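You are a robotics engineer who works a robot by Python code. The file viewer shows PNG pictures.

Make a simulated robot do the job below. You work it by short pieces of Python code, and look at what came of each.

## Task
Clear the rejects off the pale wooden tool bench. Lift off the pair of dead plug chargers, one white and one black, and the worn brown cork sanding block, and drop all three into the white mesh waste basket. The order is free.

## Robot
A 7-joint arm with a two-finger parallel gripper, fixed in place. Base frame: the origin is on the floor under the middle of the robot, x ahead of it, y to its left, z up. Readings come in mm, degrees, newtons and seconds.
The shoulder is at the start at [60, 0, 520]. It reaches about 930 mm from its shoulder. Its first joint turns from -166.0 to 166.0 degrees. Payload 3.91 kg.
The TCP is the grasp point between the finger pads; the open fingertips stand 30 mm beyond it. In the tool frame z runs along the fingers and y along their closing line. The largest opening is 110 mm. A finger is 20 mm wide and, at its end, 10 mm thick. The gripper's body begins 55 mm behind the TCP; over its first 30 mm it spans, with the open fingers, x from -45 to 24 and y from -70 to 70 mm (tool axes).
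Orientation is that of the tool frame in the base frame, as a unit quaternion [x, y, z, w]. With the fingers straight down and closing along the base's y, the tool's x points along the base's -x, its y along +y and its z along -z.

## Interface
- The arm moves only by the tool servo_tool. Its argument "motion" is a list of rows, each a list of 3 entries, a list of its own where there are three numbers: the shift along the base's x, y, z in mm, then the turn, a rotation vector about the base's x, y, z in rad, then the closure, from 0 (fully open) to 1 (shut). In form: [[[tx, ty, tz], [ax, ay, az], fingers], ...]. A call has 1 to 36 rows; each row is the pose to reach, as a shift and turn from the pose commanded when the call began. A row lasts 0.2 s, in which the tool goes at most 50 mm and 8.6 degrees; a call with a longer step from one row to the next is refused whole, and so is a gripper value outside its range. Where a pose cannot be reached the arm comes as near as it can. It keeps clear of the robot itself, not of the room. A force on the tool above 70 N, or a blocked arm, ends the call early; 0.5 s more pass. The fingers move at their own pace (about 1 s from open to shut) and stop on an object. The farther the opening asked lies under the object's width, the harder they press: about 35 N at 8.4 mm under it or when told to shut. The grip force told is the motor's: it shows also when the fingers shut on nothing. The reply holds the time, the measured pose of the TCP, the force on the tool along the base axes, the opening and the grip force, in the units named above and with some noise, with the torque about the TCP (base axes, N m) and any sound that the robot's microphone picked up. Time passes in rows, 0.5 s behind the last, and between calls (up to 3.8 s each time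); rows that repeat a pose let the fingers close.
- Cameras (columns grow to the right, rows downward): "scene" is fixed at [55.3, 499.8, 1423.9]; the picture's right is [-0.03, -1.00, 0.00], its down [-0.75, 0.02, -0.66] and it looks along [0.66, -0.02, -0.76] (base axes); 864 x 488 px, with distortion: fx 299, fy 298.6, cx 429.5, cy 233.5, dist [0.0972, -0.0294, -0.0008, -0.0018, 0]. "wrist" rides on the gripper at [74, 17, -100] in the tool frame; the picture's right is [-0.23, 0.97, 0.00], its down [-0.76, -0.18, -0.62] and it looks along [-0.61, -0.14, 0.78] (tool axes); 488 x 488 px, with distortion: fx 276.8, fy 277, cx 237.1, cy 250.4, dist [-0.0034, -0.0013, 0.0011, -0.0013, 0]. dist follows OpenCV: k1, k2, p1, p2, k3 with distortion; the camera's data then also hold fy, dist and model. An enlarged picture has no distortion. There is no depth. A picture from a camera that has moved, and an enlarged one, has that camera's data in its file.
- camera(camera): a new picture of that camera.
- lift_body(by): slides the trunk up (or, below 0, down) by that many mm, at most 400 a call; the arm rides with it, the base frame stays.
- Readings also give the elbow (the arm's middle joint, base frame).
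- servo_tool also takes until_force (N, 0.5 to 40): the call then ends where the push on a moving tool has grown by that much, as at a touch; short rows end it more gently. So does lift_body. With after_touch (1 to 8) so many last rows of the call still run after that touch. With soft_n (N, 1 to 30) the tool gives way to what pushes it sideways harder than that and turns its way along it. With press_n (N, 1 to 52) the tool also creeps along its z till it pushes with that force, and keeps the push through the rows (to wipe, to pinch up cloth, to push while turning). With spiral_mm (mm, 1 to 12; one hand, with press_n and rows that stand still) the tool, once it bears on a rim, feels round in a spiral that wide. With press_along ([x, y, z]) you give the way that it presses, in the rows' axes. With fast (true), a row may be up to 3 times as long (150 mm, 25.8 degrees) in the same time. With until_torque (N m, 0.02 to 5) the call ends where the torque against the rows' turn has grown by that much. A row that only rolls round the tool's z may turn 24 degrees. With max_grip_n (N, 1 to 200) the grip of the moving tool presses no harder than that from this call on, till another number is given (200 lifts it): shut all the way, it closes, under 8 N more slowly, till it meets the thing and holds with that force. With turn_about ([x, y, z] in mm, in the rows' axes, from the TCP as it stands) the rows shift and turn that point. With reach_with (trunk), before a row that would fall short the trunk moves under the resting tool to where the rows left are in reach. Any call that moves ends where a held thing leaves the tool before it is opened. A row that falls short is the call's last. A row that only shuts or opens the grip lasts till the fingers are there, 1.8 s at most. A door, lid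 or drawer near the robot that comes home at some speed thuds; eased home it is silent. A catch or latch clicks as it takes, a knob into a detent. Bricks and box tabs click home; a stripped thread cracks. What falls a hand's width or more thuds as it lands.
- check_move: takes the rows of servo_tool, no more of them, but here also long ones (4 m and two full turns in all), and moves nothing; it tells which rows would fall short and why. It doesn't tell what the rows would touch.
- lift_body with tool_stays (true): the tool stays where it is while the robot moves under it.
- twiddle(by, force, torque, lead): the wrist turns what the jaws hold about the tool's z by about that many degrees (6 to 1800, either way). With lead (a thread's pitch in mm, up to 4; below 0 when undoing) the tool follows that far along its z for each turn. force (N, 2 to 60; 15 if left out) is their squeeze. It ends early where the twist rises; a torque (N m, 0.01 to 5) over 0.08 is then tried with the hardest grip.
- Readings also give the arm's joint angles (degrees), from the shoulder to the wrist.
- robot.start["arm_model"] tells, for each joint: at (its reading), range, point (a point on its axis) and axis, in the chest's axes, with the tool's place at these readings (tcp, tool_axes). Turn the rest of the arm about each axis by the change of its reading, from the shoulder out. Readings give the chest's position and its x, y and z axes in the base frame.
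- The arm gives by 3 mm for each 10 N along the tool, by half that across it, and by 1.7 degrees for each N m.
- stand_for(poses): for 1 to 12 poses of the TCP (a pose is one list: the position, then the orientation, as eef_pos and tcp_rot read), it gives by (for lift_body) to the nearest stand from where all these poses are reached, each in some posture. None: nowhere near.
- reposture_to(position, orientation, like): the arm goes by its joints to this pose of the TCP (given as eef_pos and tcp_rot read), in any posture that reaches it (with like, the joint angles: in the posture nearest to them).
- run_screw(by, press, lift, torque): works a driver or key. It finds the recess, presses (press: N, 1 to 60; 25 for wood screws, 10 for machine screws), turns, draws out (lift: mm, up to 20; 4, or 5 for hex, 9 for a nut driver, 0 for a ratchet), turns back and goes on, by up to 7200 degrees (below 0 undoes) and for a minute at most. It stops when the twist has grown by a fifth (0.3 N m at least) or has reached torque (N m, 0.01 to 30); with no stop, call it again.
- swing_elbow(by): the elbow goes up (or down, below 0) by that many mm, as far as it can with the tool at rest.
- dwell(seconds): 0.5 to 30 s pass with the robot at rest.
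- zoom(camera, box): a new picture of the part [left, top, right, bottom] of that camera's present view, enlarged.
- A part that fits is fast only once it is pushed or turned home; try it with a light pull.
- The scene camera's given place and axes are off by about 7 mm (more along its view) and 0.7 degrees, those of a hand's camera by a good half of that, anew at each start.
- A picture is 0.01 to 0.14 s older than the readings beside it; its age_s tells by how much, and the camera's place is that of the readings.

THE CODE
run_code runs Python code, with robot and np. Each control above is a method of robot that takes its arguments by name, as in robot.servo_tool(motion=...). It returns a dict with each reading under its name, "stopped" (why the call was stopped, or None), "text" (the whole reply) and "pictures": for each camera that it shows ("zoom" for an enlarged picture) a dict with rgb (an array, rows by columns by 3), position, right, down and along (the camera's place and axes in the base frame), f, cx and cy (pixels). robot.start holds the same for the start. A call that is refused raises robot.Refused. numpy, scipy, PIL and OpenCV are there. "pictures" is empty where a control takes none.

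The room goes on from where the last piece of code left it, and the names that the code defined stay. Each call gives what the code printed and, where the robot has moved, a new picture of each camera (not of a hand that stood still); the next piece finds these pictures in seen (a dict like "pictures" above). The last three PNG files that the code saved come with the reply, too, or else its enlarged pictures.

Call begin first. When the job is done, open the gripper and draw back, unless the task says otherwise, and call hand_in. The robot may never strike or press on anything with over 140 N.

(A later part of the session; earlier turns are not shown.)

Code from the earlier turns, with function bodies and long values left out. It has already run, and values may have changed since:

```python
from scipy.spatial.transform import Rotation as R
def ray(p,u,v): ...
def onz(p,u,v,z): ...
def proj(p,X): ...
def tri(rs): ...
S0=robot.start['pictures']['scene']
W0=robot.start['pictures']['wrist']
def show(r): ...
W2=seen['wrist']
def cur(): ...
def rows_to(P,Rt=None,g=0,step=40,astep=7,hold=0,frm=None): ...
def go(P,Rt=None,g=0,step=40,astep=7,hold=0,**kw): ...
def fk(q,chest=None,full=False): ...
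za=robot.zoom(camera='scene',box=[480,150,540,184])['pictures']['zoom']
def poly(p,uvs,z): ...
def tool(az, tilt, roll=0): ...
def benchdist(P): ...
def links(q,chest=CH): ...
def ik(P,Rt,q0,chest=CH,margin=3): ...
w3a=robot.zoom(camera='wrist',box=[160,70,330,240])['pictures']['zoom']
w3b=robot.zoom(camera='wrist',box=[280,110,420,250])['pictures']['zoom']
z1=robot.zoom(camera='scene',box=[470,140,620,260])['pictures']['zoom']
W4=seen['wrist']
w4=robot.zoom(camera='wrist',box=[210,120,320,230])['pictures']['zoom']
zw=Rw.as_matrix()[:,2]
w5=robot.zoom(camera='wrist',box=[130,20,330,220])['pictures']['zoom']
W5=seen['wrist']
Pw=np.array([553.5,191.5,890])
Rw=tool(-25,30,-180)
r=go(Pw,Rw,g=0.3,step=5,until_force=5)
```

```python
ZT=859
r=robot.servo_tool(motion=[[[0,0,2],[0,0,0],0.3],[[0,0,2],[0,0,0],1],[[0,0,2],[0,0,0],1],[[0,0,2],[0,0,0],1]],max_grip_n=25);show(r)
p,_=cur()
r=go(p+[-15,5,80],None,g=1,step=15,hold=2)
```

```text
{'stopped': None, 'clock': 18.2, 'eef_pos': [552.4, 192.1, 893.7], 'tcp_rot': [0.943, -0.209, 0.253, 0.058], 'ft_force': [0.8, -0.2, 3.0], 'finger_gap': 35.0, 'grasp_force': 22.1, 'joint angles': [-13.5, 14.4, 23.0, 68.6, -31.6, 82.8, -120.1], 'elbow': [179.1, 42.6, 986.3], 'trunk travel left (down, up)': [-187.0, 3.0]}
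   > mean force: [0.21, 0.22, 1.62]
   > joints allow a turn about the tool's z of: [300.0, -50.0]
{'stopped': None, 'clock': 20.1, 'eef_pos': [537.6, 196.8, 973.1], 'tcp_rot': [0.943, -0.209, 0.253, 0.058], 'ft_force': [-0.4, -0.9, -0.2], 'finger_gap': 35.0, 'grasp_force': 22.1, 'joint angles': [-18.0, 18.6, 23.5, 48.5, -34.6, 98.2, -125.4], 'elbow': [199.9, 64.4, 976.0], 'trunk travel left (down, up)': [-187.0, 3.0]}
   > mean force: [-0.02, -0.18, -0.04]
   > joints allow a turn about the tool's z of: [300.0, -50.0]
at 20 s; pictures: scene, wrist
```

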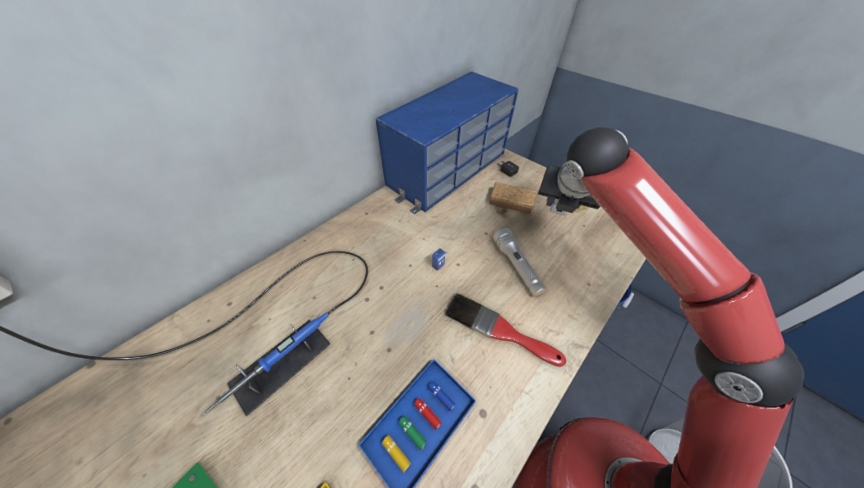

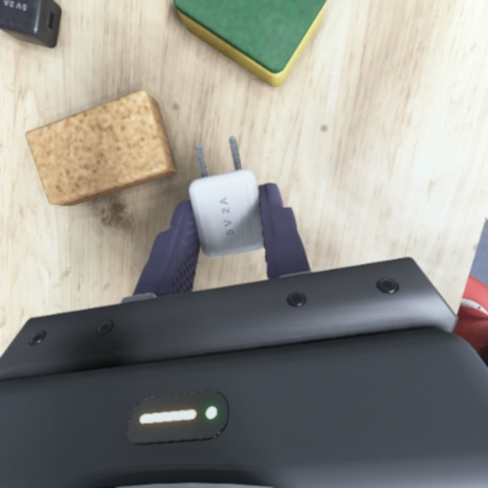

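```python
print('wall',[onz(S0,*uv,0) for uv in [(636,293),(690,320),(740,351),(830,398)]],'bucket',tri([ray(W0,178,258),ray(W2,185,230)]))
def path_rows(poses,g,step=35,astep=6,hold=0):
    p0,r0=cur();rows=[];pa,ra=p0,r0
    for P,Rt in poses:
        P=np.array(P,float);d=P-pa;rv=(Rt*ra.inv()).as_rotvec()
        n=int(max(1,np.ceil(np.linalg.norm(d)/step),np.ceil(np.degrees(np.linalg.norm(rv))/astep)))
        for i in range(1,n+1):
            Ri=R.from_rotvec(rv*i/n)*ra
            rows.append([(pa+d*i/n-p0).tolist(),(Ri*r0.inv()).as_rotvec().tolist(),g])
        pa,ra=P,Rt
    return rows+[rows[-1]]*hold
def pol(a,rr,z): return np.array([60+rr*np.cos(np.radians(a)),rr*np.sin(np.radians(a)),z])
def run(poses,g,do=True,**kw):
    rows=path_rows(poses,g,**kw);c=robot.check_move(motion=rows)['text'];print(len(rows),c)
    if do and c.startswith('every row'):
        r=robot.servo_tool(motion=rows);show(r);print(links(r['joint angles'],np.array(r['chest position'])));return r
run([(pol(0,480,975),tool(-45,30,-180)),(pol(-25,450,975),tool(-70,25,-180)),(pol(-50,420,950),tool(-95,15,-180)),(pol(-75,410,880),tool(-120,0,-180))],1)
```

```text
wall [array([ 850. , -599.6,    0. ]), array([ 701.5, -778.8,    0. ]), array([ 554.3, -906.6,    0. ]), array([  358.9, -1138.8,     0. ])] bucket (array([ 797.6, -277.2,  223.7]), [0.3, 0.3])
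24 every row is in reach
{'stopped': None, 'clock': 25.4, 'eef_pos': [163.4, -395.5, 881.8], 'tcp_rot': [-0.5, 0.866, 0.0, -0.001], 'ft_force': [-0.4, 0.4, -0.5], 'finger_gap': 35.0, 'grasp_force': 22.3, 'joint angles': [51.3, 5.6, -26.9, 77.1, 2.4, 97.8, -137.8], 'elbow': [88.9, -66.6, 1000.1], 'trunk travel left (down, up)': [-187.0, 3.0]}
   > joints allow a turn about the tool's z of: [310.0, -30.0]
{'upper': np.float64(279.7431283220108), 'elbow': np.float64(336.95727966302826), 'fore': np.float64(410.5803149681822)}
at 25 s; pictures: scene, wrist
```

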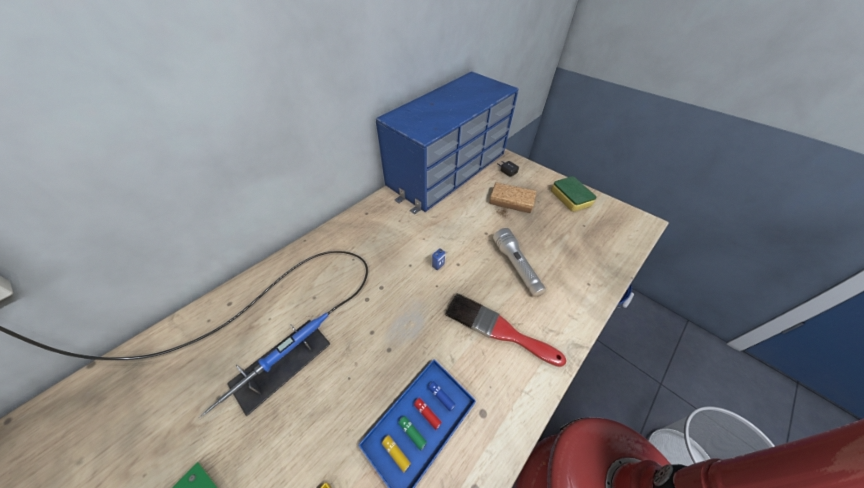

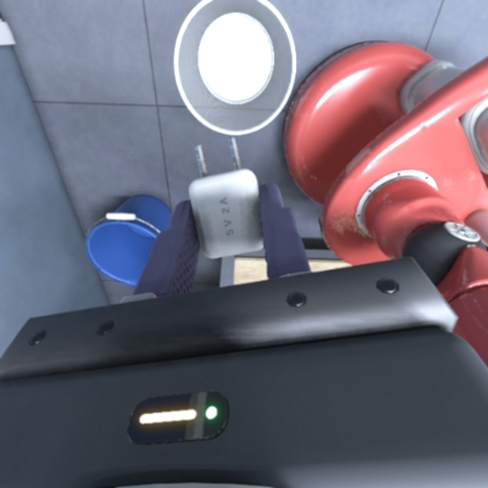

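```python
from scipy.optimize import least_squares
W6=seen['wrist']
obs=[(W6,[(175,62),(295,60),(235,133),(190,15),(280,17),(195,112),(278,108)]),(S0,[(686,425),(705,407),(750,423),(785,470)]),(W0,[(58,60),(20,109),(37,0)]),(W2,[(93,52),(55,95),(77,0),(0,62)])]
def res(x):
    return [np.linalg.norm(onz(p,*uv,x[2])[:2]-x[:2])-x[3] for p,uvs in obs for uv in uvs]
s=least_squares(res,[165,-400,330,130]);print(s.x,s.fun)
BK=s.x
r=run([([BK[0],BK[1],520],tool(-120,0,-180))],1,step=40)
```

```text
[ 157.6 -405.9  278.5  126.7] [-0.1  1.5  1.1 -1.1 -1.2 -3.5 -3.8 -4.5 -3.   2.5  1.3 -0.9  1.4 -0.5
  4.5  5.2  4.  -3. ]
10 every row is in reach
{'stopped': None, 'clock': 28.5, 'eef_pos': [159.0, -409.5, 520.3], 'tcp_rot': [-0.5, 0.866, 0.001, 0.0], 'ft_force': [0.2, -0.2, 0.5], 'finger_gap': 35.0, 'grasp_force': 22.5, 'joint angles': [56.6, 22.7, -23.2, 119.3, 13.4, 40.5, -148.4], 'elbow': [143.3, -155.9, 965.2], 'trunk travel left (down, up)': [-187.0, 3.0]}
   > joints allow a turn about the tool's z of: [360.0, -90.0]
{'upper': np.float64(279.81439565861956), 'elbow': np.float64(348.09503768819275), 'fore': np.float64(397.62755032177745)}
at 29 s; pictures: scene, wrist
```

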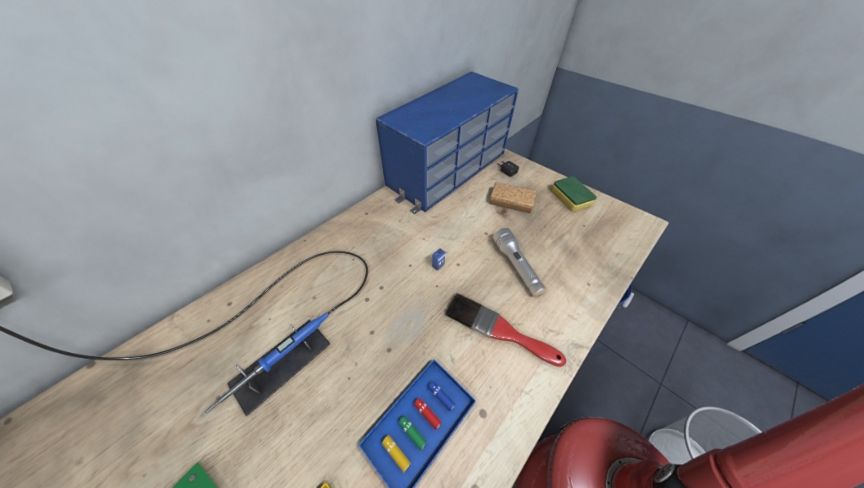

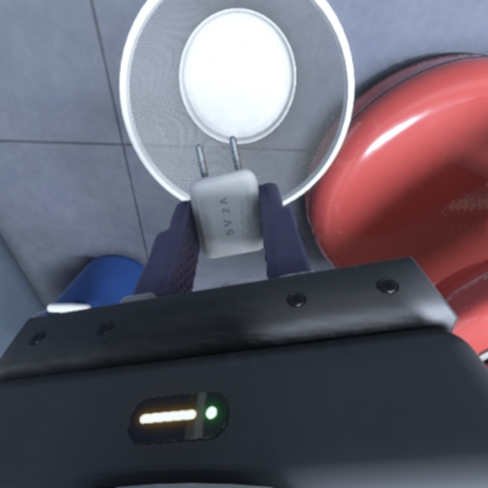

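```python
W7=seen['wrist']
obs=[(W6,[(175,62),(295,60),(235,133),(190,15),(280,17),(195,112),(278,108)]),(W7,[(124,90),(351,90),(153,0),(321,0),(150,165),(325,165)])]
s=least_squares(res,[165,-400,300,130]);print(s.x,s.fun)
BK=s.x
r=run([([BK[0],BK[1],360],tool(-120,0,-180))],1,step=30)
print(robot.check_move(motion=rows_to([BK[0],BK[1],240],tool(-120,0,-180),1,step=20))['text'])
```

```text
[ 158.6 -407.   274.9  126.4] [-0.6  3.9  2.5 -1.4  0.6 -3.3 -1.5  1.7 -1.4  0.9 -1.5  1.5 -1.5]
6 every row is in reach
{'stopped': None, 'clock': 30.4, 'eef_pos': [161.0, -403.8, 357.6], 'tcp_rot': [-0.499, 0.867, -0.001, 0.002], 'ft_force': [-0.5, -0.1, -0.8], 'finger_gap': 35.0, 'grasp_force': 22.1, 'joint angles': [70.8, 42.4, -6.3, 121.2, 15.6, 17.1, -150.3], 'elbow': [147.3, -265.3, 882.2], 'trunk travel left (down, up)': [-187.0, 3.0]}
   > joints allow a turn about the tool's z of: [360.0, -100.0]
{'upper': np.float64(279.44865242150075), 'elbow': np.float64(408.74005748650177), 'fore': np.float64(448.97469948432337)}
every row is in reach
at 30 s; pictures: scene, wrist
```

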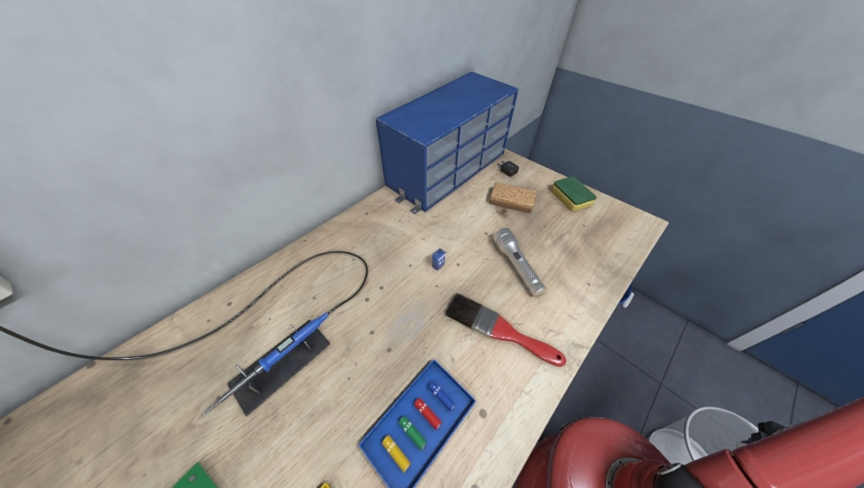

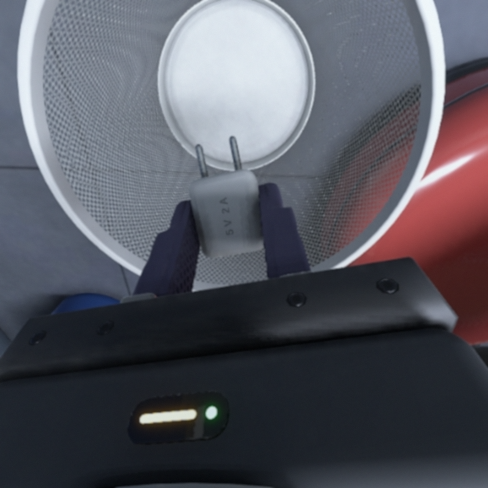

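```python
r=robot.lift_body(by=-112,until_force=8);show(r)
if r['stopped'] is None:
    r=robot.servo_tool(motion=[[[0,0,0],[0,0,0],0.35]]*4);show(r)
```

```text
{'stopped': None, 'clock': 37.9, 'eef_pos': [161.1, -403.5, 246.4], 'tcp_rot': [-0.499, 0.867, 0.0, 0.003], 'ft_force': [0.1, -0.4, -0.4], 'finger_gap': 35.0, 'grasp_force': 21.9, 'joint angles': [70.3, 42.8, -6.9, 121.0, 17.4, 17.0, -152.0], 'elbow': [148.5, -268.2, 771.8], 'trunk travel left (down, up)': [-75.0, 115.0]}
{'stopped': None, 'clock': 39.3, 'eef_pos': [161.3, -402.8, 246.9], 'tcp_rot': [-0.5, 0.866, 0.0, 0.003], 'ft_force': [0.2, 0.3, 0.5], 'finger_gap': 71.1, 'grasp_force': 0.1, 'joint angles': [70.2, 42.8, -6.9, 121.1, 17.4, 17.1, -151.9], 'elbow': [148.5, -268.2, 771.8], 'trunk travel left (down, up)': [-75.0, 115.0]}
   > mean force: [-0.21, -0.12, -0.22]
   > joints allow a turn about the tool's z of: [360.0, -100.0]
   > heard: thud
at 39 s; pictures: scene, wrist
```

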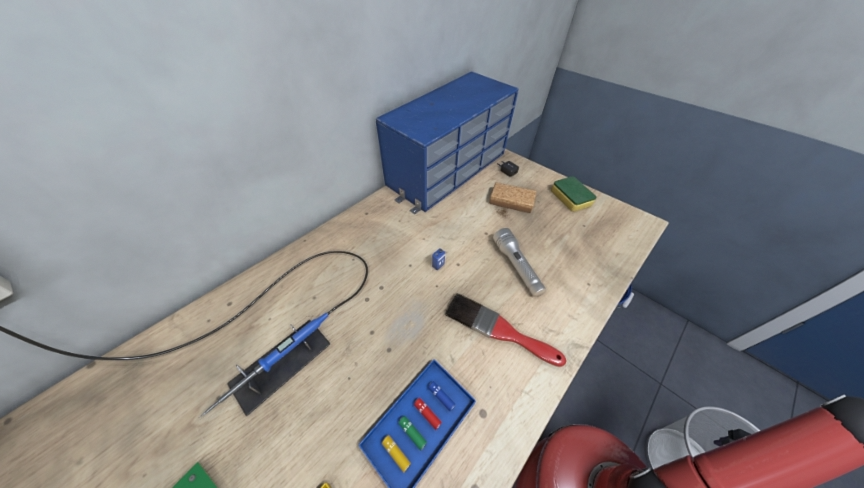

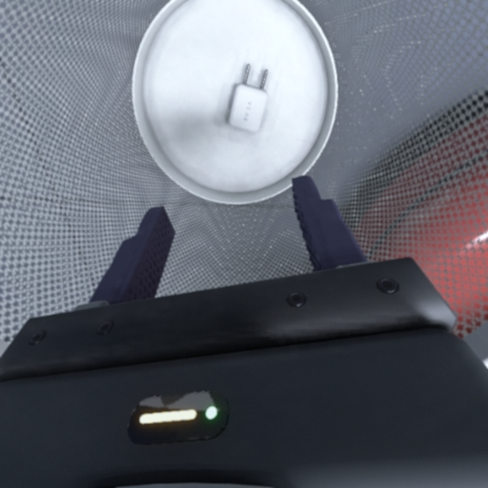

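```python
r=robot.lift_body(by=115);show(r)
r=run([([BK[0],BK[1],520],tool(-120,0,-180)),([BK[0],BK[1],700],tool(-120,0,-110)),(pol(-75,410,880),tool(-120,0,-40))],0.35,step=40,astep=8)
r=run([(pol(-50,430,960),tool(-50,20,60)),(pol(-25,450,1010),tool(-10,35,120)),(pol(0,470,1010),tool(25,40,180))],0.1,step=40,astep=8,do=False)
```

```text
{'stopped': None, 'clock': 41.3, 'eef_pos': [161.6, -403.6, 360.8], 'tcp_rot': [-0.5, 0.866, 0.0, 0.003], 'ft_force': [0.3, -0.4, 0.2], 'finger_gap': 71.1, 'grasp_force': 0.2, 'joint angles': [70.0, 42.1, -7.2, 121.1, 17.1, 17.8, -151.6], 'elbow': [152.5, -266.0, 886.0], 'trunk travel left (down, up)': [-190.0, 0.0]}
22 every row is in reach
{'stopped': None, 'clock': 46.4, 'eef_pos': [167.6, -394.1, 881.3], 'tcp_rot': [0.644, 0.765, 0.001, -0.003], 'ft_force': [-0.1, -0.9, -0.2], 'finger_gap': 71.1, 'grasp_force': 0.1, 'joint angles': [44.6, 6.0, -34.1, 77.5, 3.3, 97.8, 2.1], 'elbow': [93.0, -65.8, 1002.0], 'trunk travel left (down, up)': [-190.0, 0.0]}
   > joints allow a turn about the tool's z of: [170.0, -170.0]
{'upper': np.float64(279.3759264792567), 'elbow': np.float64(333.9999068984208), 'fore': np.float64(407.7737257004242)}
16 every row is in reach
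at 46 s; pictures: scene, wrist
```

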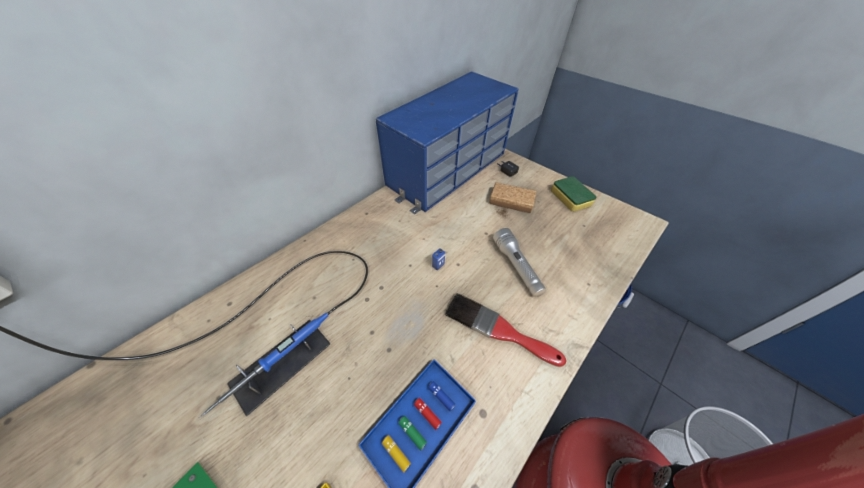

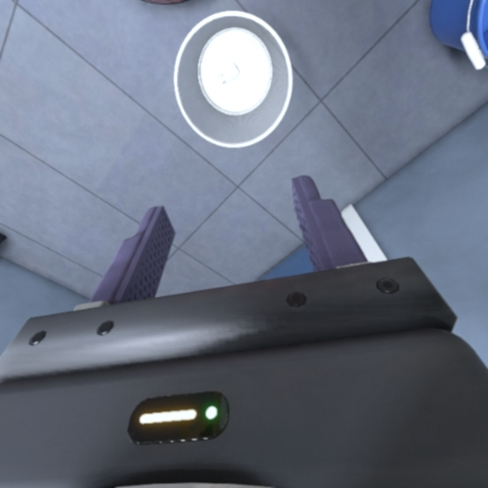

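```python
r=run([(pol(-50,430,960),tool(-50,20,60)),(pol(-25,450,1010),tool(-10,35,120)),(pol(0,490,1010),tool(30,42,180)),([625,165,990],tool(68.7,45,180))],0.0,step=35,astep=7,hold=1)
```

```text
25 every row is in reach
{'stopped': None, 'clock': 52.4, 'eef_pos': [621.7, 164.5, 989.1], 'tcp_rot': [0.763, 0.522, 0.316, -0.214], 'ft_force': [0.4, 0.4, -0.2], 'finger_gap': 109.9, 'grasp_force': 0.1, 'joint angles': [-0.6, 29.7, 7.4, 32.6, 35.1, 92.9, 127.2], 'elbow': [276.0, 7.8, 944.1], 'trunk travel left (down, up)': [-190.0, 0.0]}
   > joints allow a turn about the tool's z of: [40.0, -310.0]
{'upper': np.float64(173.72397924847934), 'elbow': np.float64(145.56002336116154), 'fore': np.float64(178.47587348340952)}
at 52 s; pictures: scene, wrist
```

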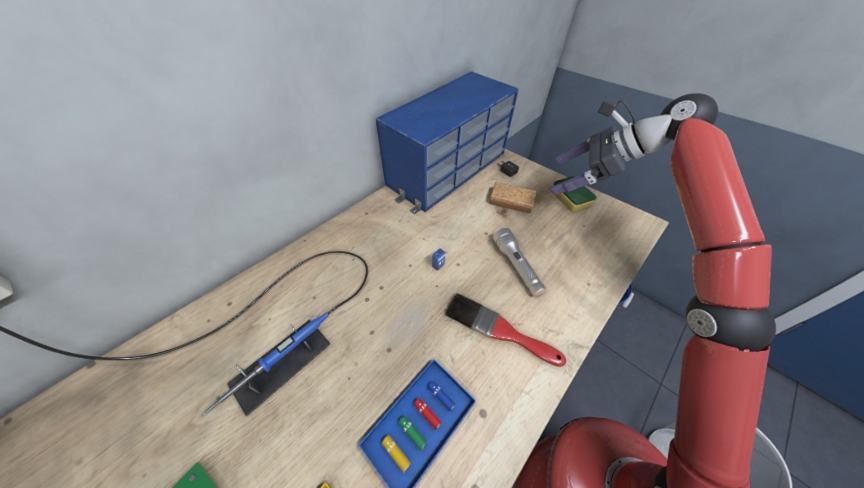

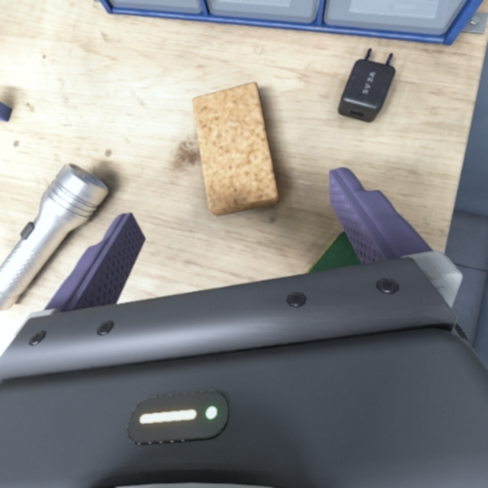

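```python
W8=seen['wrist']
w8a=robot.zoom(camera='wrist',box=[160,70,320,230])['pictures']['zoom']
w8b=robot.zoom(camera='wrist',box=[310,20,430,140])['pictures']['zoom']
for z in (884,888):poly(W8,[(192,97),(256,81),(277,199),(211,213)],z)
print([onz(W8,*uv,ZT) for uv in [(112,14),(445,44)]])
```

```text
[[645.4 321.4 884. ]
 [700.2 299.3 884. ]
 [660.1 198.5 884. ]
 [606.6 218.7 884. ]] c [653.1 259.5 884. ] len [ 59.1 108.5  57.2 109.8] ang [ -22.  -111.7  159.3   69.3]
[[645.2 318.2 888. ]
 [699.  296.5 888. ]
 [659.5 197.5 888. ]
 [607.  217.3 888. ]] c [652.7 257.4 888. ] len [ 58.  106.6  56.2 107.9] ang [ -22.  -111.7  159.3   69.3]
[array([621.7, 482. , 859. ]), array([862.2, 244.6, 859. ])]
at 52 s; pictures: 055_zoom.png, 056_zoom.png
```

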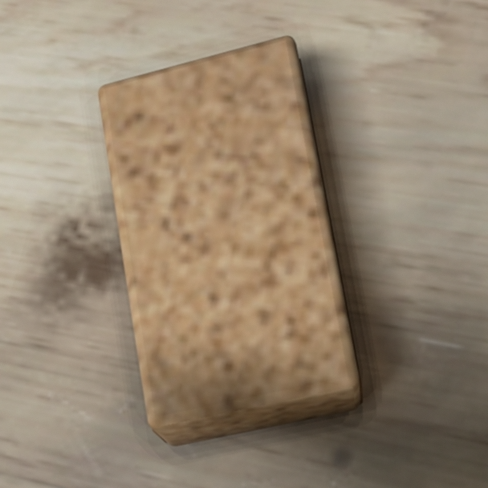

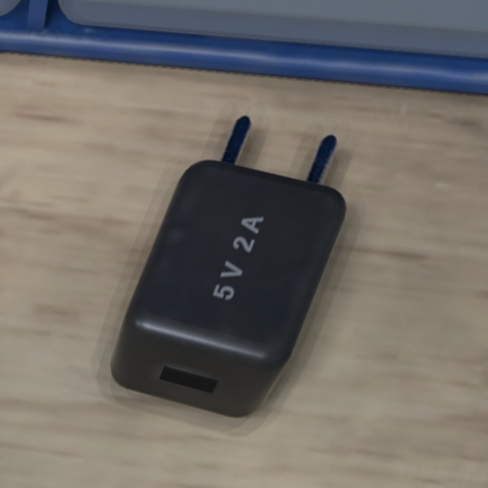

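```python
print('sponge top',tri([ray(z1,556,263),ray(w3a,135,329)]),tri([ray(z1,472,175),ray(w3a,259,425)]))
Rc=tool(68.7,41,180);zc_=Rc.as_matrix()[:,2]
Pc=np.array([650.5,246,892.5])
r=run([(Pc-zc_*45,Rc)],0.05,step=15,hold=1)
```

```text
sponge top (array([616.8, 107.9, 879.7]), [1.2, 1.2]) (array([699.2, 139.5, 883.7]), [0.3, 0.3])
7 every row is in reach
{'stopped': None, 'clock': 54.1, 'eef_pos': [641.3, 218.5, 926.6], 'tcp_rot': [0.773, 0.528, 0.288, -0.199], 'ft_force': [-0.4, 0.5, -0.1], 'finger_gap': 105.0, 'grasp_force': 0.0, 'joint angles': [-7.1, 30.4, 6.2, 41.5, 30.5, 84.3, 126.5], 'elbow': [281.6, 29.4, 935.3], 'trunk travel left (down, up)': [-190.0, 0.0]}
   > joints allow a turn about the tool's z of: [50.0, -310.0]
{'upper': np.float64(158.62026462183564), 'elbow': np.float64(128.68289736912888), 'fore': np.float64(152.54663641287985)}
at 54 s; pictures: scene, wrist
```

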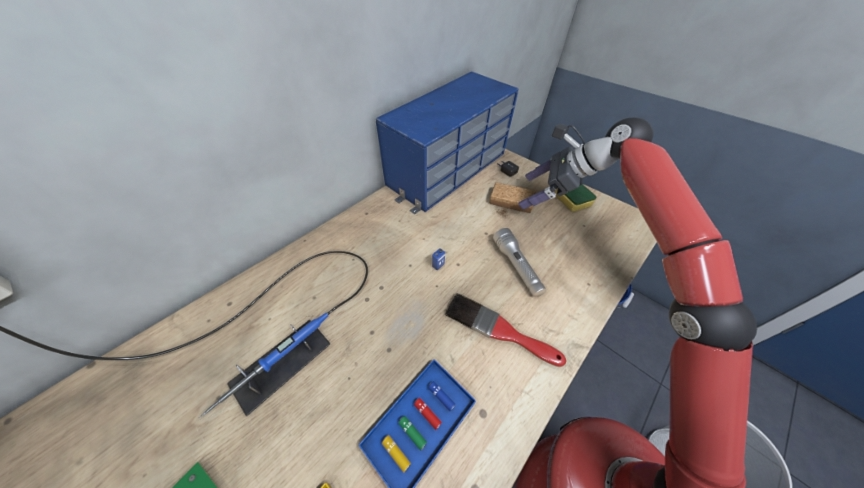

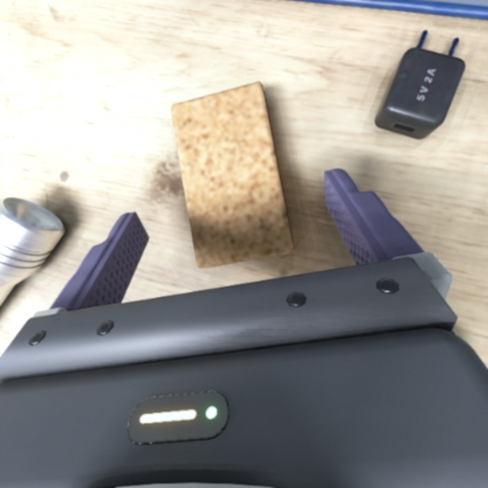

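```python
W9=seen['wrist']
poly(W9,[(171,104),(261,81),(292,249),(197,266)],886)
w9b=robot.zoom(camera='wrist',box=[355,15,485,145])['pictures']['zoom']
r=go(Pc+[0,0,1],Rc,g=0.05,step=5,until_force=5)
```

```text
[[646.  318.7 886. ]
 [699.  297.3 886. ]
 [661.8 202.3 886. ]
 [608.2 223.1 886. ]] c [653.8 260.3 886. ] len [ 57.1 102.1  57.5 102.8] ang [ -22.  -111.4  158.8   68.4]
{'stopped': None, 'clock': 56.3, 'eef_pos': [650.2, 247.0, 891.0], 'tcp_rot': [0.773, 0.529, 0.288, -0.198], 'ft_force': [-0.4, -0.1, -1.0], 'finger_gap': 105.0, 'grasp_force': 0.1, 'joint angles': [-9.4, 30.5, 6.3, 47.4, 30.0, 77.9, 125.4], 'elbow': [279.3, 39.0, 937.5], 'trunk travel left (down, up)': [-190.0, 0.0]}
   > joints allow a turn about the tool's z of: [50.0, -320.0]
at 56 s; pictures: scene, wrist, 060_zoom.png
```

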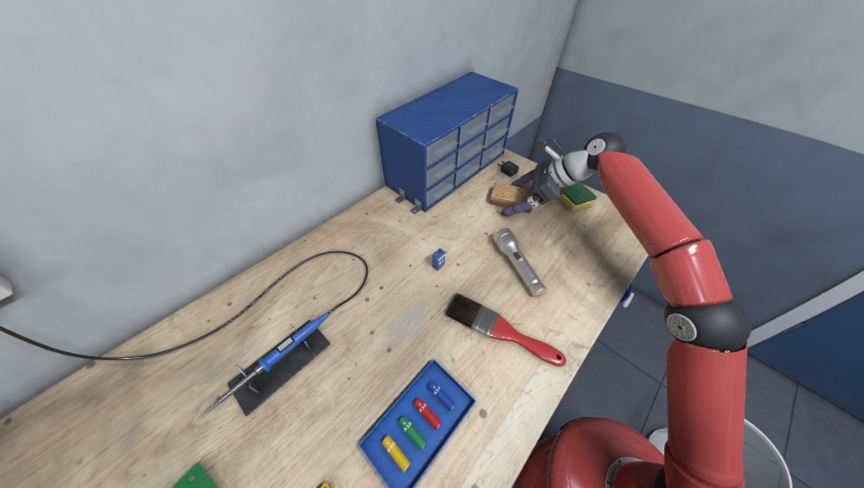

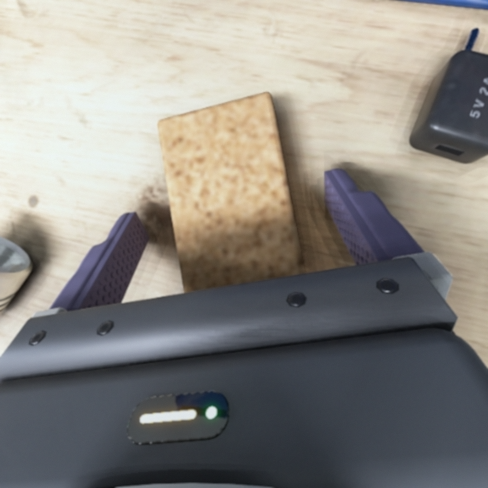

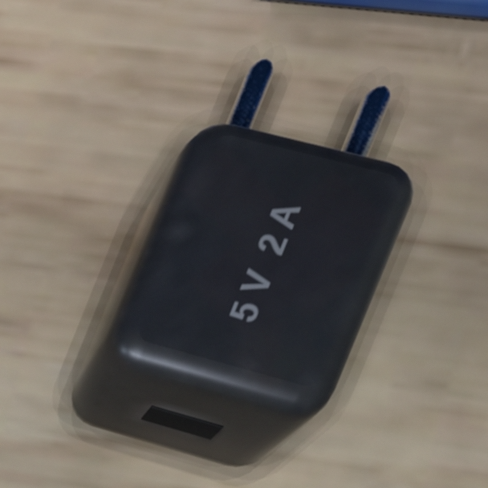

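```python
r=robot.servo_tool(motion=[[[0,0,0],[0,0,0],1]]*3,max_grip_n=25);show(r)
p,_=cur()
if 50<r['finger_gap']<66:
    r=run([(p+[-3,-6,30],Rc),(p+[-30,-50,95],Rc)],1,step=15,hold=2)
```

```text
{'stopped': None, 'clock': 58.5, 'eef_pos': [649.3, 246.0, 893.0], 'tcp_rot': [0.773, 0.529, 0.289, -0.199], 'ft_force': [-0.8, 0.0, 1.8], 'finger_gap': 61.3, 'grasp_force': 20.9, 'joint angles': [-9.3, 30.4, 6.3, 47.3, 30.0, 77.9, 125.3], 'elbow': [279.3, 39.0, 937.5], 'trunk travel left (down, up)': [-190.0, 0.0]}
   > mean force: [0.09, 0.14, 0.14]
   > joints allow a turn about the tool's z of: [50.0, -320.0]
11 every row is in reach
{'stopped': None, 'clock': 60.9, 'eef_pos': [620.4, 194.8, 987.3], 'tcp_rot': [0.774, 0.527, 0.291, -0.196], 'ft_force': [-0.5, -0.8, -0.8], 'finger_gap': 61.3, 'grasp_force': 20.6, 'joint angles': [-6.2, 36.3, 6.1, 18.6, 30.6, 99.2, 134.1], 'elbow': [309.0, 31.6, 913.2], 'trunk travel left (down, up)': [-190.0, 0.0]}
   > mean force: [-0.32, -0.43, 0.05]
   > joints allow a turn about the tool's z of: [40.0, -310.0]
{'upper': np.float64(133.13288950351944), 'elbow': np.float64(97.23426397035027), 'fore': np.float64(152.49258606812134)}
at 61 s; pictures: scene, wrist
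```

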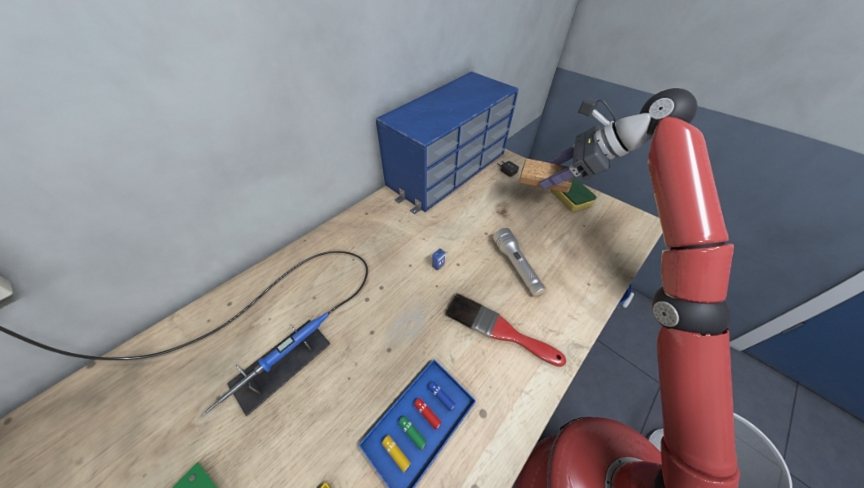

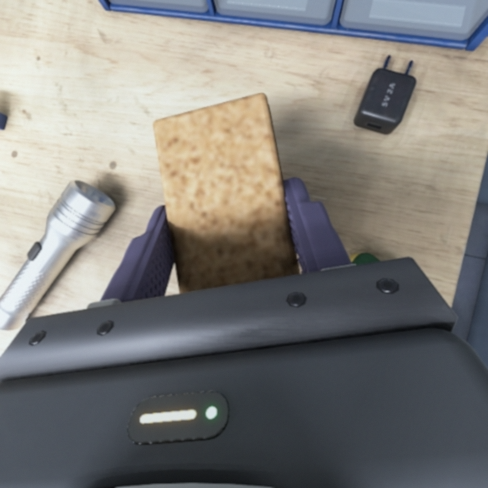

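```python
W10=seen['wrist']
r=run([(pol(10,510,1000),tool(58,41,180)),(pol(-10,470,1000),tool(38,38,180)),(pol(-30,450,990),tool(18,30,180)),(pol(-52,425,950),tool(-4,16,180)),(pol(-76,418,870),tool(-28,0,180))],1,step=35,astep=6)
if r and r['stopped'] is None and r['finger_gap']>50:
    r=run([([BK[0],BK[1],380],tool(-28,0,180))],1,step=35,hold=1)
```

```text
25 every row is in reach
{'stopped': None, 'clock': 67.1, 'eef_pos': [163.3, -404.5, 869.7], 'tcp_rot': [0.97, -0.241, -0.001, 0.0], 'ft_force': [-1.1, 0.3, -0.3], 'finger_gap': 61.3, 'grasp_force': 21.1, 'joint angles': [44.8, 7.2, -35.5, 78.3, 4.0, 96.0, 128.4], 'elbow': [100.4, -69.6, 1000.7], 'trunk travel left (down, up)': [-190.0, 0.0]}
   > joints allow a turn about the tool's z of: [40.0, -300.0]
{'upper': np.float64(278.5372120722124), 'elbow': np.float64(333.5935176012667), 'fore': np.float64(408.25597987203827)}
15 every row is in reach
{'stopped': None, 'clock': 70.8, 'eef_pos': [157.9, -406.0, 381.3], 'tcp_rot': [0.97, -0.241, -0.001, -0.001], 'ft_force': [0.2, -0.1, -0.3], 'finger_gap': 61.3, 'grasp_force': 20.7, 'joint angles': [62.6, 40.4, -16.5, 121.4, 29.1, 22.0, 105.5], 'elbow': [176.3, -244.6, 894.8], 'trunk travel left (down, up)': [-190.0, 0.0]}
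   > joints allow a turn about the tool's z of: [100.0, -360.0]
{'upper': np.float64(280.3823865364677), 'elbow': np.float64(377.1900720743073), 'fore': np.float64(426.8977346765211)}
at 71 s; pictures: scene, wrist
```

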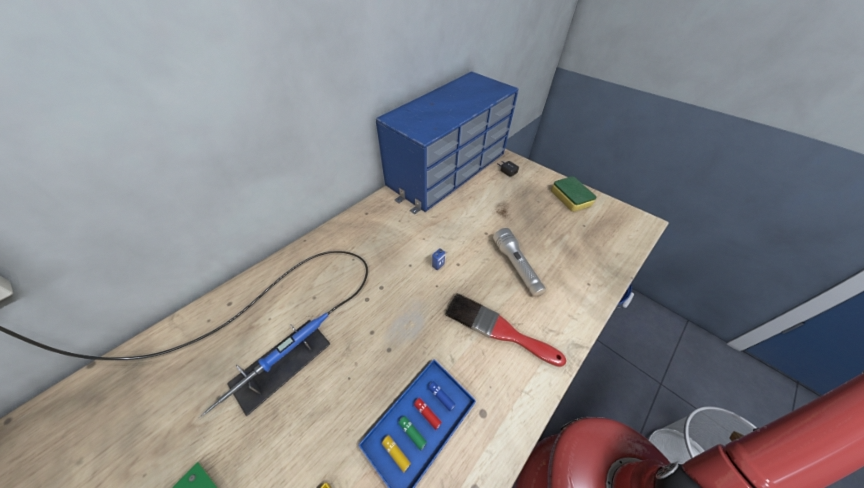

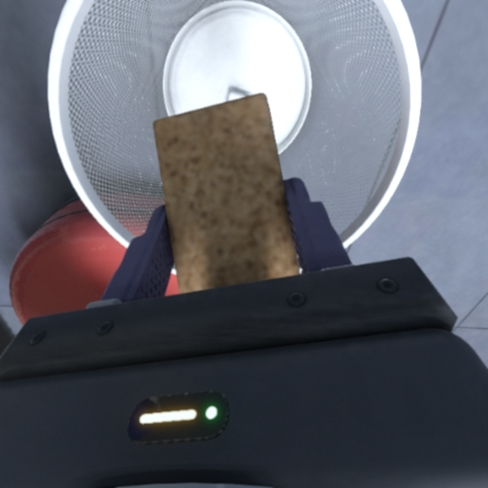

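```python
r=go([BK[0],BK[1],355],None,g=1,step=10,hold=1)
r=robot.lift_body(by=-115,until_force=8);show(r)
if r['stopped'] is None:
    r=robot.servo_tool(motion=[[[0,0,0],[0,0,0],0.1]]*5);show(r)
```

```text
{'stopped': None, 'clock': 71.8, 'eef_pos': [156.9, -409.0, 354.1], 'tcp_rot': [0.97, -0.242, -0.001, -0.001], 'ft_force': [-0.2, -0.2, -0.1], 'finger_gap': 61.3, 'grasp_force': 21.1, 'joint angles': [64.8, 44.5, -14.0, 120.0, 30.9, 19.1, 103.6], 'elbow': [172.9, -263.2, 877.3], 'trunk travel left (down, up)': [-190.0, 0.0]}
   > joints allow a turn about the tool's z of: [100.0, -360.0]
{'stopped': None, 'clock': 79.5, 'eef_pos': [155.6, -408.0, 239.8], 'tcp_rot': [0.97, -0.242, -0.001, 0.0], 'ft_force': [-0.7, 0.2, 0.6], 'finger_gap': 61.3, 'grasp_force': 20.8, 'joint angles': [65.4, 44.3, -13.3, 120.1, 29.7, 18.8, 104.7], 'elbow': [172.1, -264.9, 762.6], 'trunk travel left (down, up)': [-75.0, 115.0]}
{'stopped': None, 'clock': 81.0, 'eef_pos': [156.9, -409.3, 238.2], 'tcp_rot': [0.97, -0.242, -0.002, -0.001], 'ft_force': [-0.6, -0.7, 0.1], 'finger_gap': 99.3, 'grasp_force': 0.0, 'joint angles': [65.4, 44.5, -13.3, 120.0, 29.7, 18.8, 104.7], 'elbow': [172.1, -264.9, 762.6], 'trunk travel left (down, up)': [-75.0, 115.0]}
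   > mean force: [0.03, 0.11, -0.24]
   > joints allow a turn about the tool's z of: [100.0, -360.0]
   > heard: thud
at 81 s; pictures: scene, wrist
```

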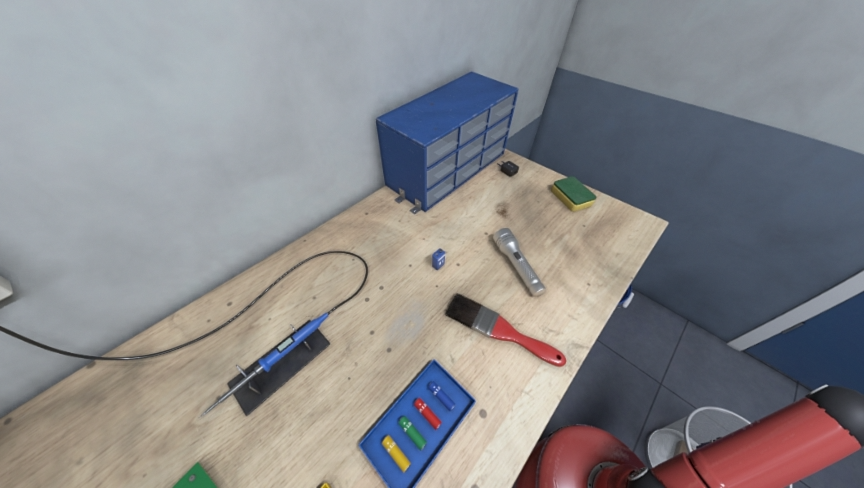

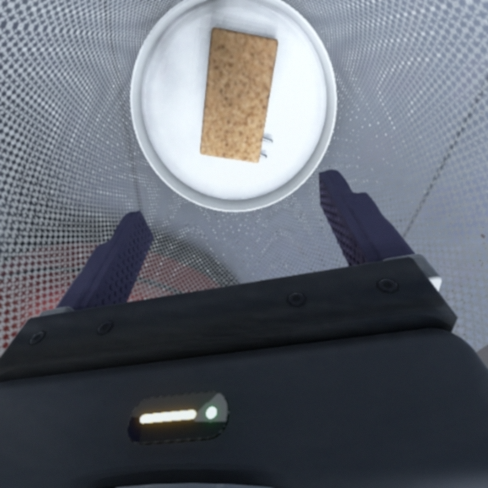

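```python
r=robot.lift_body(by=115);show(r)
r=run([([BK[0],BK[1],500],tool(-28,0,180)),(pol(-76,418,870),tool(-28,0,180))],0.3,step=40)
for n,*a in [('5',(w8b,223,292),(w9b,243,311),(za,472,240)),('A',(w8b,251,223),(w9b,286,215),(za,412,203)),('usb',(w8b,188,381),(w9b,182,423),(za,508,317),(w3b,114,385))]:
    print(n,*tri([ray(*b) for b in a]))
poly(w8b,[(186,157),(351,188),(286,366),(122,325)],880)
poly(w9b,[(196,119),(421,167),(329,407),(108,356)],880)
for t in (56,60,64,68):
    for az in (38,30):
        Rb=tool(az,t,180);zb_=Rb.as_matrix()[:,2]
        h=30*np.cos(np.radians(t))+10*np.sin(np.radians(t))+3
        P=np.array([781-14*zb_[0],243-14*zb_[1],ZT+h])
        print(t,az,P,*ik(P,Rb,[-1,40,20,45,10,45,150]),'body',round(h+55*np.cos(np.radians(t))-45*np.sin(np.radians(t))))
```

```text
{'stopped': None, 'clock': 83.0, 'eef_pos': [158.1, -408.5, 353.3], 'tcp_rot': [0.97, -0.242, -0.002, -0.001], 'ft_force': [-0.6, 0.8, -0.4], 'finger_gap': 99.3, 'grasp_force': 0.2, 'joint angles': [65.3, 44.4, -13.3, 120.1, 29.6, 18.8, 104.9], 'elbow': [168.6, -263.7, 875.0], 'trunk travel left (down, up)': [-190.0, 0.0]}
14 every row is in reach
{'stopped': None, 'clock': 86.4, 'eef_pos': [158.4, -405.9, 868.3], 'tcp_rot': [0.97, -0.243, 0.002, 0.003], 'ft_force': [1.0, -0.6, 0.3], 'finger_gap': 77.4, 'grasp_force': 0.0, 'joint angles': [43.6, 6.8, -37.5, 79.1, 4.4, 95.1, 127.6], 'elbow': [97.2, -66.8, 1005.2], 'trunk travel left (down, up)': [-190.0, 0.0]}
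   > joints allow a turn about the tool's z of: [40.0, -300.0]
{'upper': np.float64(279.8458747551065), 'elbow': np.float64(335.36166069358063), 'fore': np.float64(411.11906025573614)}
5 [766.8 237.1 887.1] [1.7, 2.3, 3.5]
A [780.1 246.5 886.3] [1.6, 2.4, 3.8]
usb [757.7 227.5 875.5] [1.1, 2.8, 3.9, 5.0]
[[780.9 268.3 880. ]
 [802.7 242.4 880. ]
 [771.2 217.4 880. ]
 [750.1 244.2 880. ]] c [776.2 243.  880. ] len [33.8 40.2 34.1 39.1] ang [ -49.9 -141.5  128.2   38. ]
[[779.8 268.  880. ]
 [800.8 242.2 880. ]
 [770.8 218.4 880. ]
 [749.4 243.7 880. ]] c [775.2 243.1 880. ] len [33.3 38.3 33.1 38.9] ang [ -50.9 -141.7  130.2   38.6]
56 38 [771.9 235.9 887.1] [ -0.8  39.7  30.2  42.8  -0.2  47.7 157.4] True {'upper': 133, 'elbow': 88, 'fore': 98} body 22
56 30 [770.9 237.2 887.1] [ -4.   36.8  25.3  47.   -5.8  43.4 169. ] True {'upper': 137, 'elbow': 97, 'fore': 107} body 22
60 38 [771.4 235.5 885.7] [ -1.3  36.3  24.2  50.   10.9  40.2 150.9] True {'upper': 145, 'elbow': 106, 'fore': 104} body 15
60 30 [770.5 236.9 885.7] [ -3.6  33.9  22.6  53.6   0.   35.3 165.6] True {'upper': 150, 'elbow': 113, 'fore': 111} body 15
64 38 [771.1 235.3 884.1] [ -2.1  33.8  19.7  55.8  22.2  33.9 142.7] True {'upper': 154, 'elbow': 118, 'fore': 107} body 9
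64 30 [770.1 236.7 884.1] [ -4.8  31.6  18.1  59.2   9.3  28.1 159.1] True {'upper': 158, 'elbow': 124, 'fore': 113} body 9
68 38 [770.8 235.  882.5] [  7.1  34.7  35.7  60.7  12.5  26.2 145.2] True {'upper': 172, 'elbow': 134, 'fore': 100} body 2
68 30 [769.8 236.5 882.5] [  5.5  32.7  35.6  64.   -8.2  20.9 169. ] True {'upper': 175, 'elbow': 139, 'fore': 100} body 2
at 86 s; pictures: scene, wrist
```

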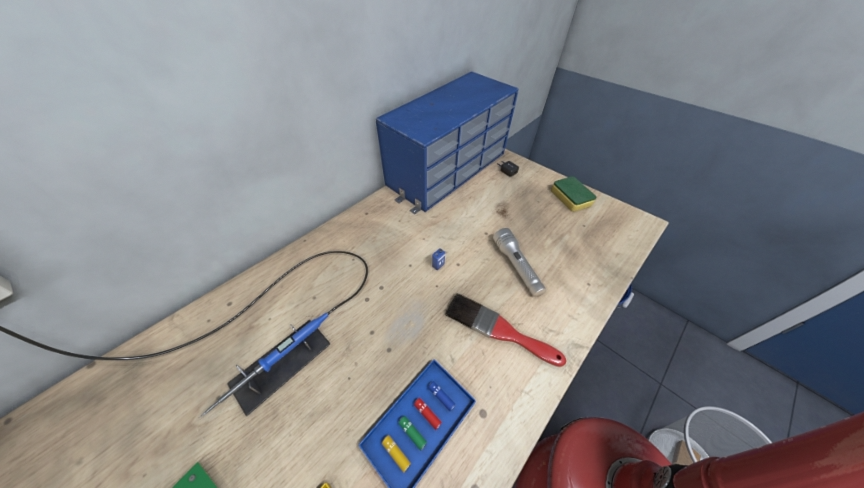

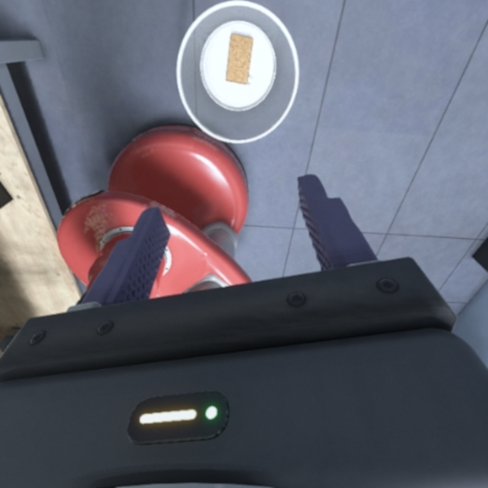

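```python
Rb=tool(38.5,54,180);zb_=Rb.as_matrix()[:,2]
Pb=np.array([777-16*zb_[0],243-16*zb_[1],ZT+29]);print(Pb,*ik(Pb,Rb,[-1,40,20,45,10,45,150]))
r=run([(pol(-52,425,950),tool(-4,16,180)),(pol(-30,450,990),tool(18,30,180)),(pol(-10,490,1000),tool(32,42,180)),([620,90,995],tool(40,52,180)),(Pb-90*zb_,Rb)],0.3,step=35,astep=6,hold=1)
zz=robot.zoom(camera='scene',box=[480,90,680,240])
```

```text
[766.9 234.9 888. ] [ -0.8  40.2  31.6  41.   -2.5  51.2 158.4] True {'upper': 131, 'elbow': 86, 'fore': 98}
28 every row is in reach
{'stopped': None, 'clock': 93.0, 'eef_pos': [710.5, 189.5, 943.7], 'tcp_rot': [0.841, 0.298, 0.426, -0.15], 'ft_force': [0.4, 0.0, 0.1], 'finger_gap': 77.4, 'grasp_force': 0.1, 'joint angles': [-7.5, 25.8, 3.0, 51.8, 26.9, 55.7, 145.0], 'elbow': [254.3, 26.7, 955.7], 'trunk travel left (down, up)': [-190.0, 0.0]}
   > joints allow a turn about the tool's z of: [30.0, -340.0]
{'upper': np.float64(180.21121036831659), 'elbow': np.float64(155.29857754179523), 'fore': np.float64(163.23785124670707)}
at 93 s; pictures: scene, wrist, 082_zoom.png
```

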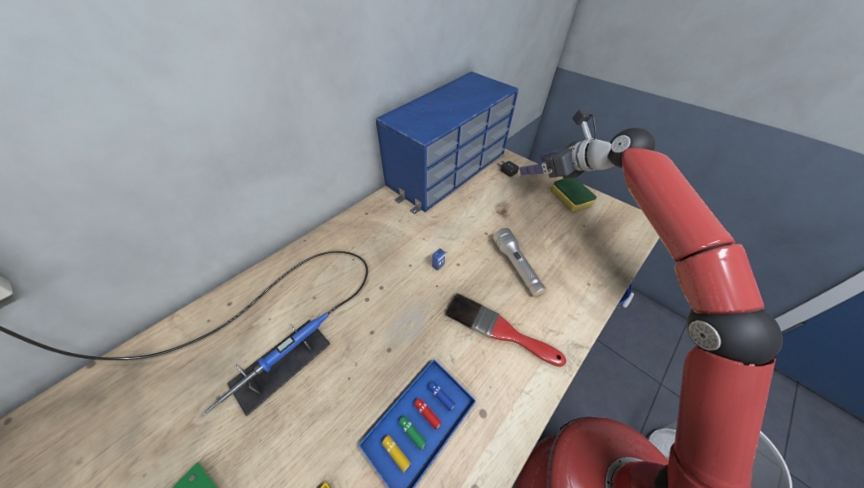

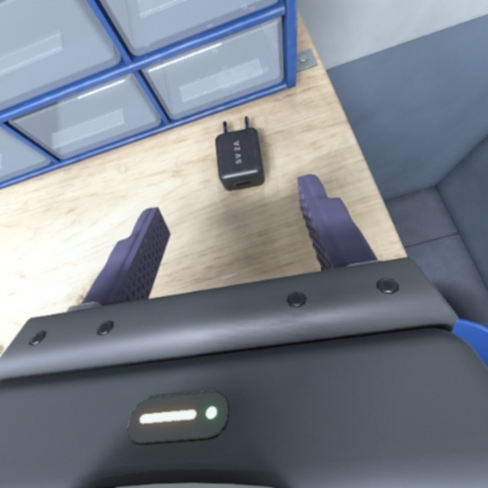

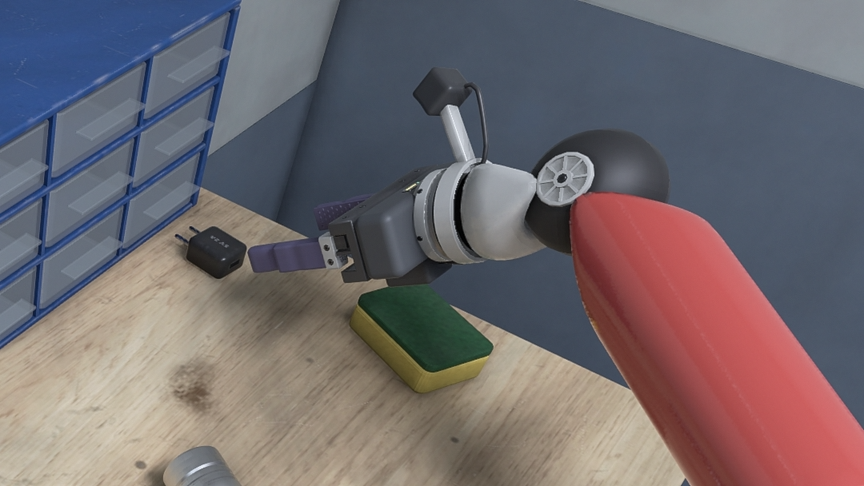

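```python
ZZ=zz['pictures']['zoom'];W11=seen['wrist']
p,Rn=cur();T=Rn.as_matrix()
def totool(pic,uv,p,T,y):
    o,w=ray(pic,*uv);o=T.T@(o-p);w=T.T@w;return o+w*(y-o[1])/w[1]
for y in (-35,-20,0):print(y,[totool(ZZ,uv,p,T,y) for uv in [(388,284),(428,283),(452,265)]])
print('finger',totool(ZZ,(250,248),p,T,-43),totool(ZZ,(253,272),p,T,-48),'body corner',totool(ZZ,(343,283),p,T,-70))
p3=np.array([504.3,147.2,1000.1]);T3=R.from_quat([0.0,0.966,0.002,0.257]).as_matrix()
for y in (35,20,0,-20,-35):print(y,[totool(z1,uv,p3,T3,y) for uv in [(680,125),(683,108),(727,85),(762,87)]])
print('finger',totool(z1,(493,247),p3,T3,57),totool(z1,(500,283),p3,T3,62))
w11=robot.zoom(camera='wrist',box=[190,105,290,205])['pictures']['zoom']
```

```text
-35 [array([-34.7, -35. , -77.5]), array([ -36.6,  -35. , -108.7]), array([ -25. ,  -35. , -129.3])]
-20 [array([-40.4, -20. , -66.3]), array([-42.4, -20. , -98.2]), array([ -30.5,  -20. , -119.4])]
0 [array([-48.1,   0. , -51.4]), array([-50.1,   0. , -84.3]), array([ -37.9,   -0. , -106.2])]
finger [  9.8 -43.   29.8] [ -8.9 -48.   29.6] body corner [-17.4 -70.  -68.4]
35 [array([-23.4,  35. , -97.7]), array([ -29.6,   35. , -101.3]), array([ -26.6,   35. , -131. ]), array([ -16.7,   35. , -150.6])]
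20 [array([-32.9,  20. , -74.6]), array([-39.4,  20. , -78.4]), array([ -36.2,   20. , -109.5]), array([ -25.9,   20. , -130. ])]
0 [array([-45.6,   0. , -43.8]), array([-52.5,   0. , -47.9]), array([-49.1,   0. , -80.8]), array([ -38.2,    0. , -102.5])]
-20 [array([-58.2, -20. , -13. ]), array([-65.6, -20. , -17.3]), array([-62. , -20. , -52.1]), array([-50.5, -20. , -75.1])]
-35 [array([-67.7, -35. ,  10. ]), array([-75.4, -35. ,   5.6]), array([-71.7, -35. , -30.6]), array([-59.7, -35. , -54.5])]
finger [-11.9  57.   40.8] [12.1 62.  26.8]
at 93 s; pictures: 084_zoom.png
```

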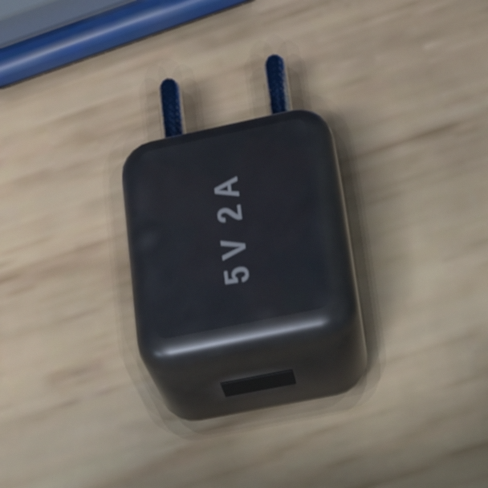

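```python
poly(w11,[(120,147),(328,104),(349,320),(143,360)],881)
print(onz(w11,236,276,884),onz(w11,226,186,884))
r=run([(Pb-30*zb_,Rb)],0.3,step=10,hold=1)
```

```text
[[787.7 269.7 881. ]
 [807.9 242.3 881. ]
 [776.4 220.4 881. ]
 [757.  245.9 881. ]] c [782.3 244.6 881. ] len [34.  38.4 32.  38.8] ang [ -53.5 -145.2  127.3   37.7]
[774.2 238.6 884. ] [787.  248.2 884. ]
8 every row is in reach
{'stopped': None, 'clock': 94.9, 'eef_pos': [748.9, 219.9, 905.6], 'tcp_rot': [0.841, 0.293, 0.43, -0.15], 'ft_force': [0.2, 0.0, -0.2], 'finger_gap': 77.4, 'grasp_force': 0.1, 'joint angles': [-10.5, 32.5, 2.5, 47.5, 25.7, 51.9, 146.5], 'elbow': [290.3, 48.0, 931.4], 'trunk travel left (down, up)': [-190.0, 0.0]}
   > joints allow a turn about the tool's z of: [30.0, -340.0]
{'upper': np.float64(143.20238593502026), 'elbow': np.float64(111.83484495121907), 'fore': np.float64(128.69771435727648)}
at 95 s; pictures: scene, wrist
```

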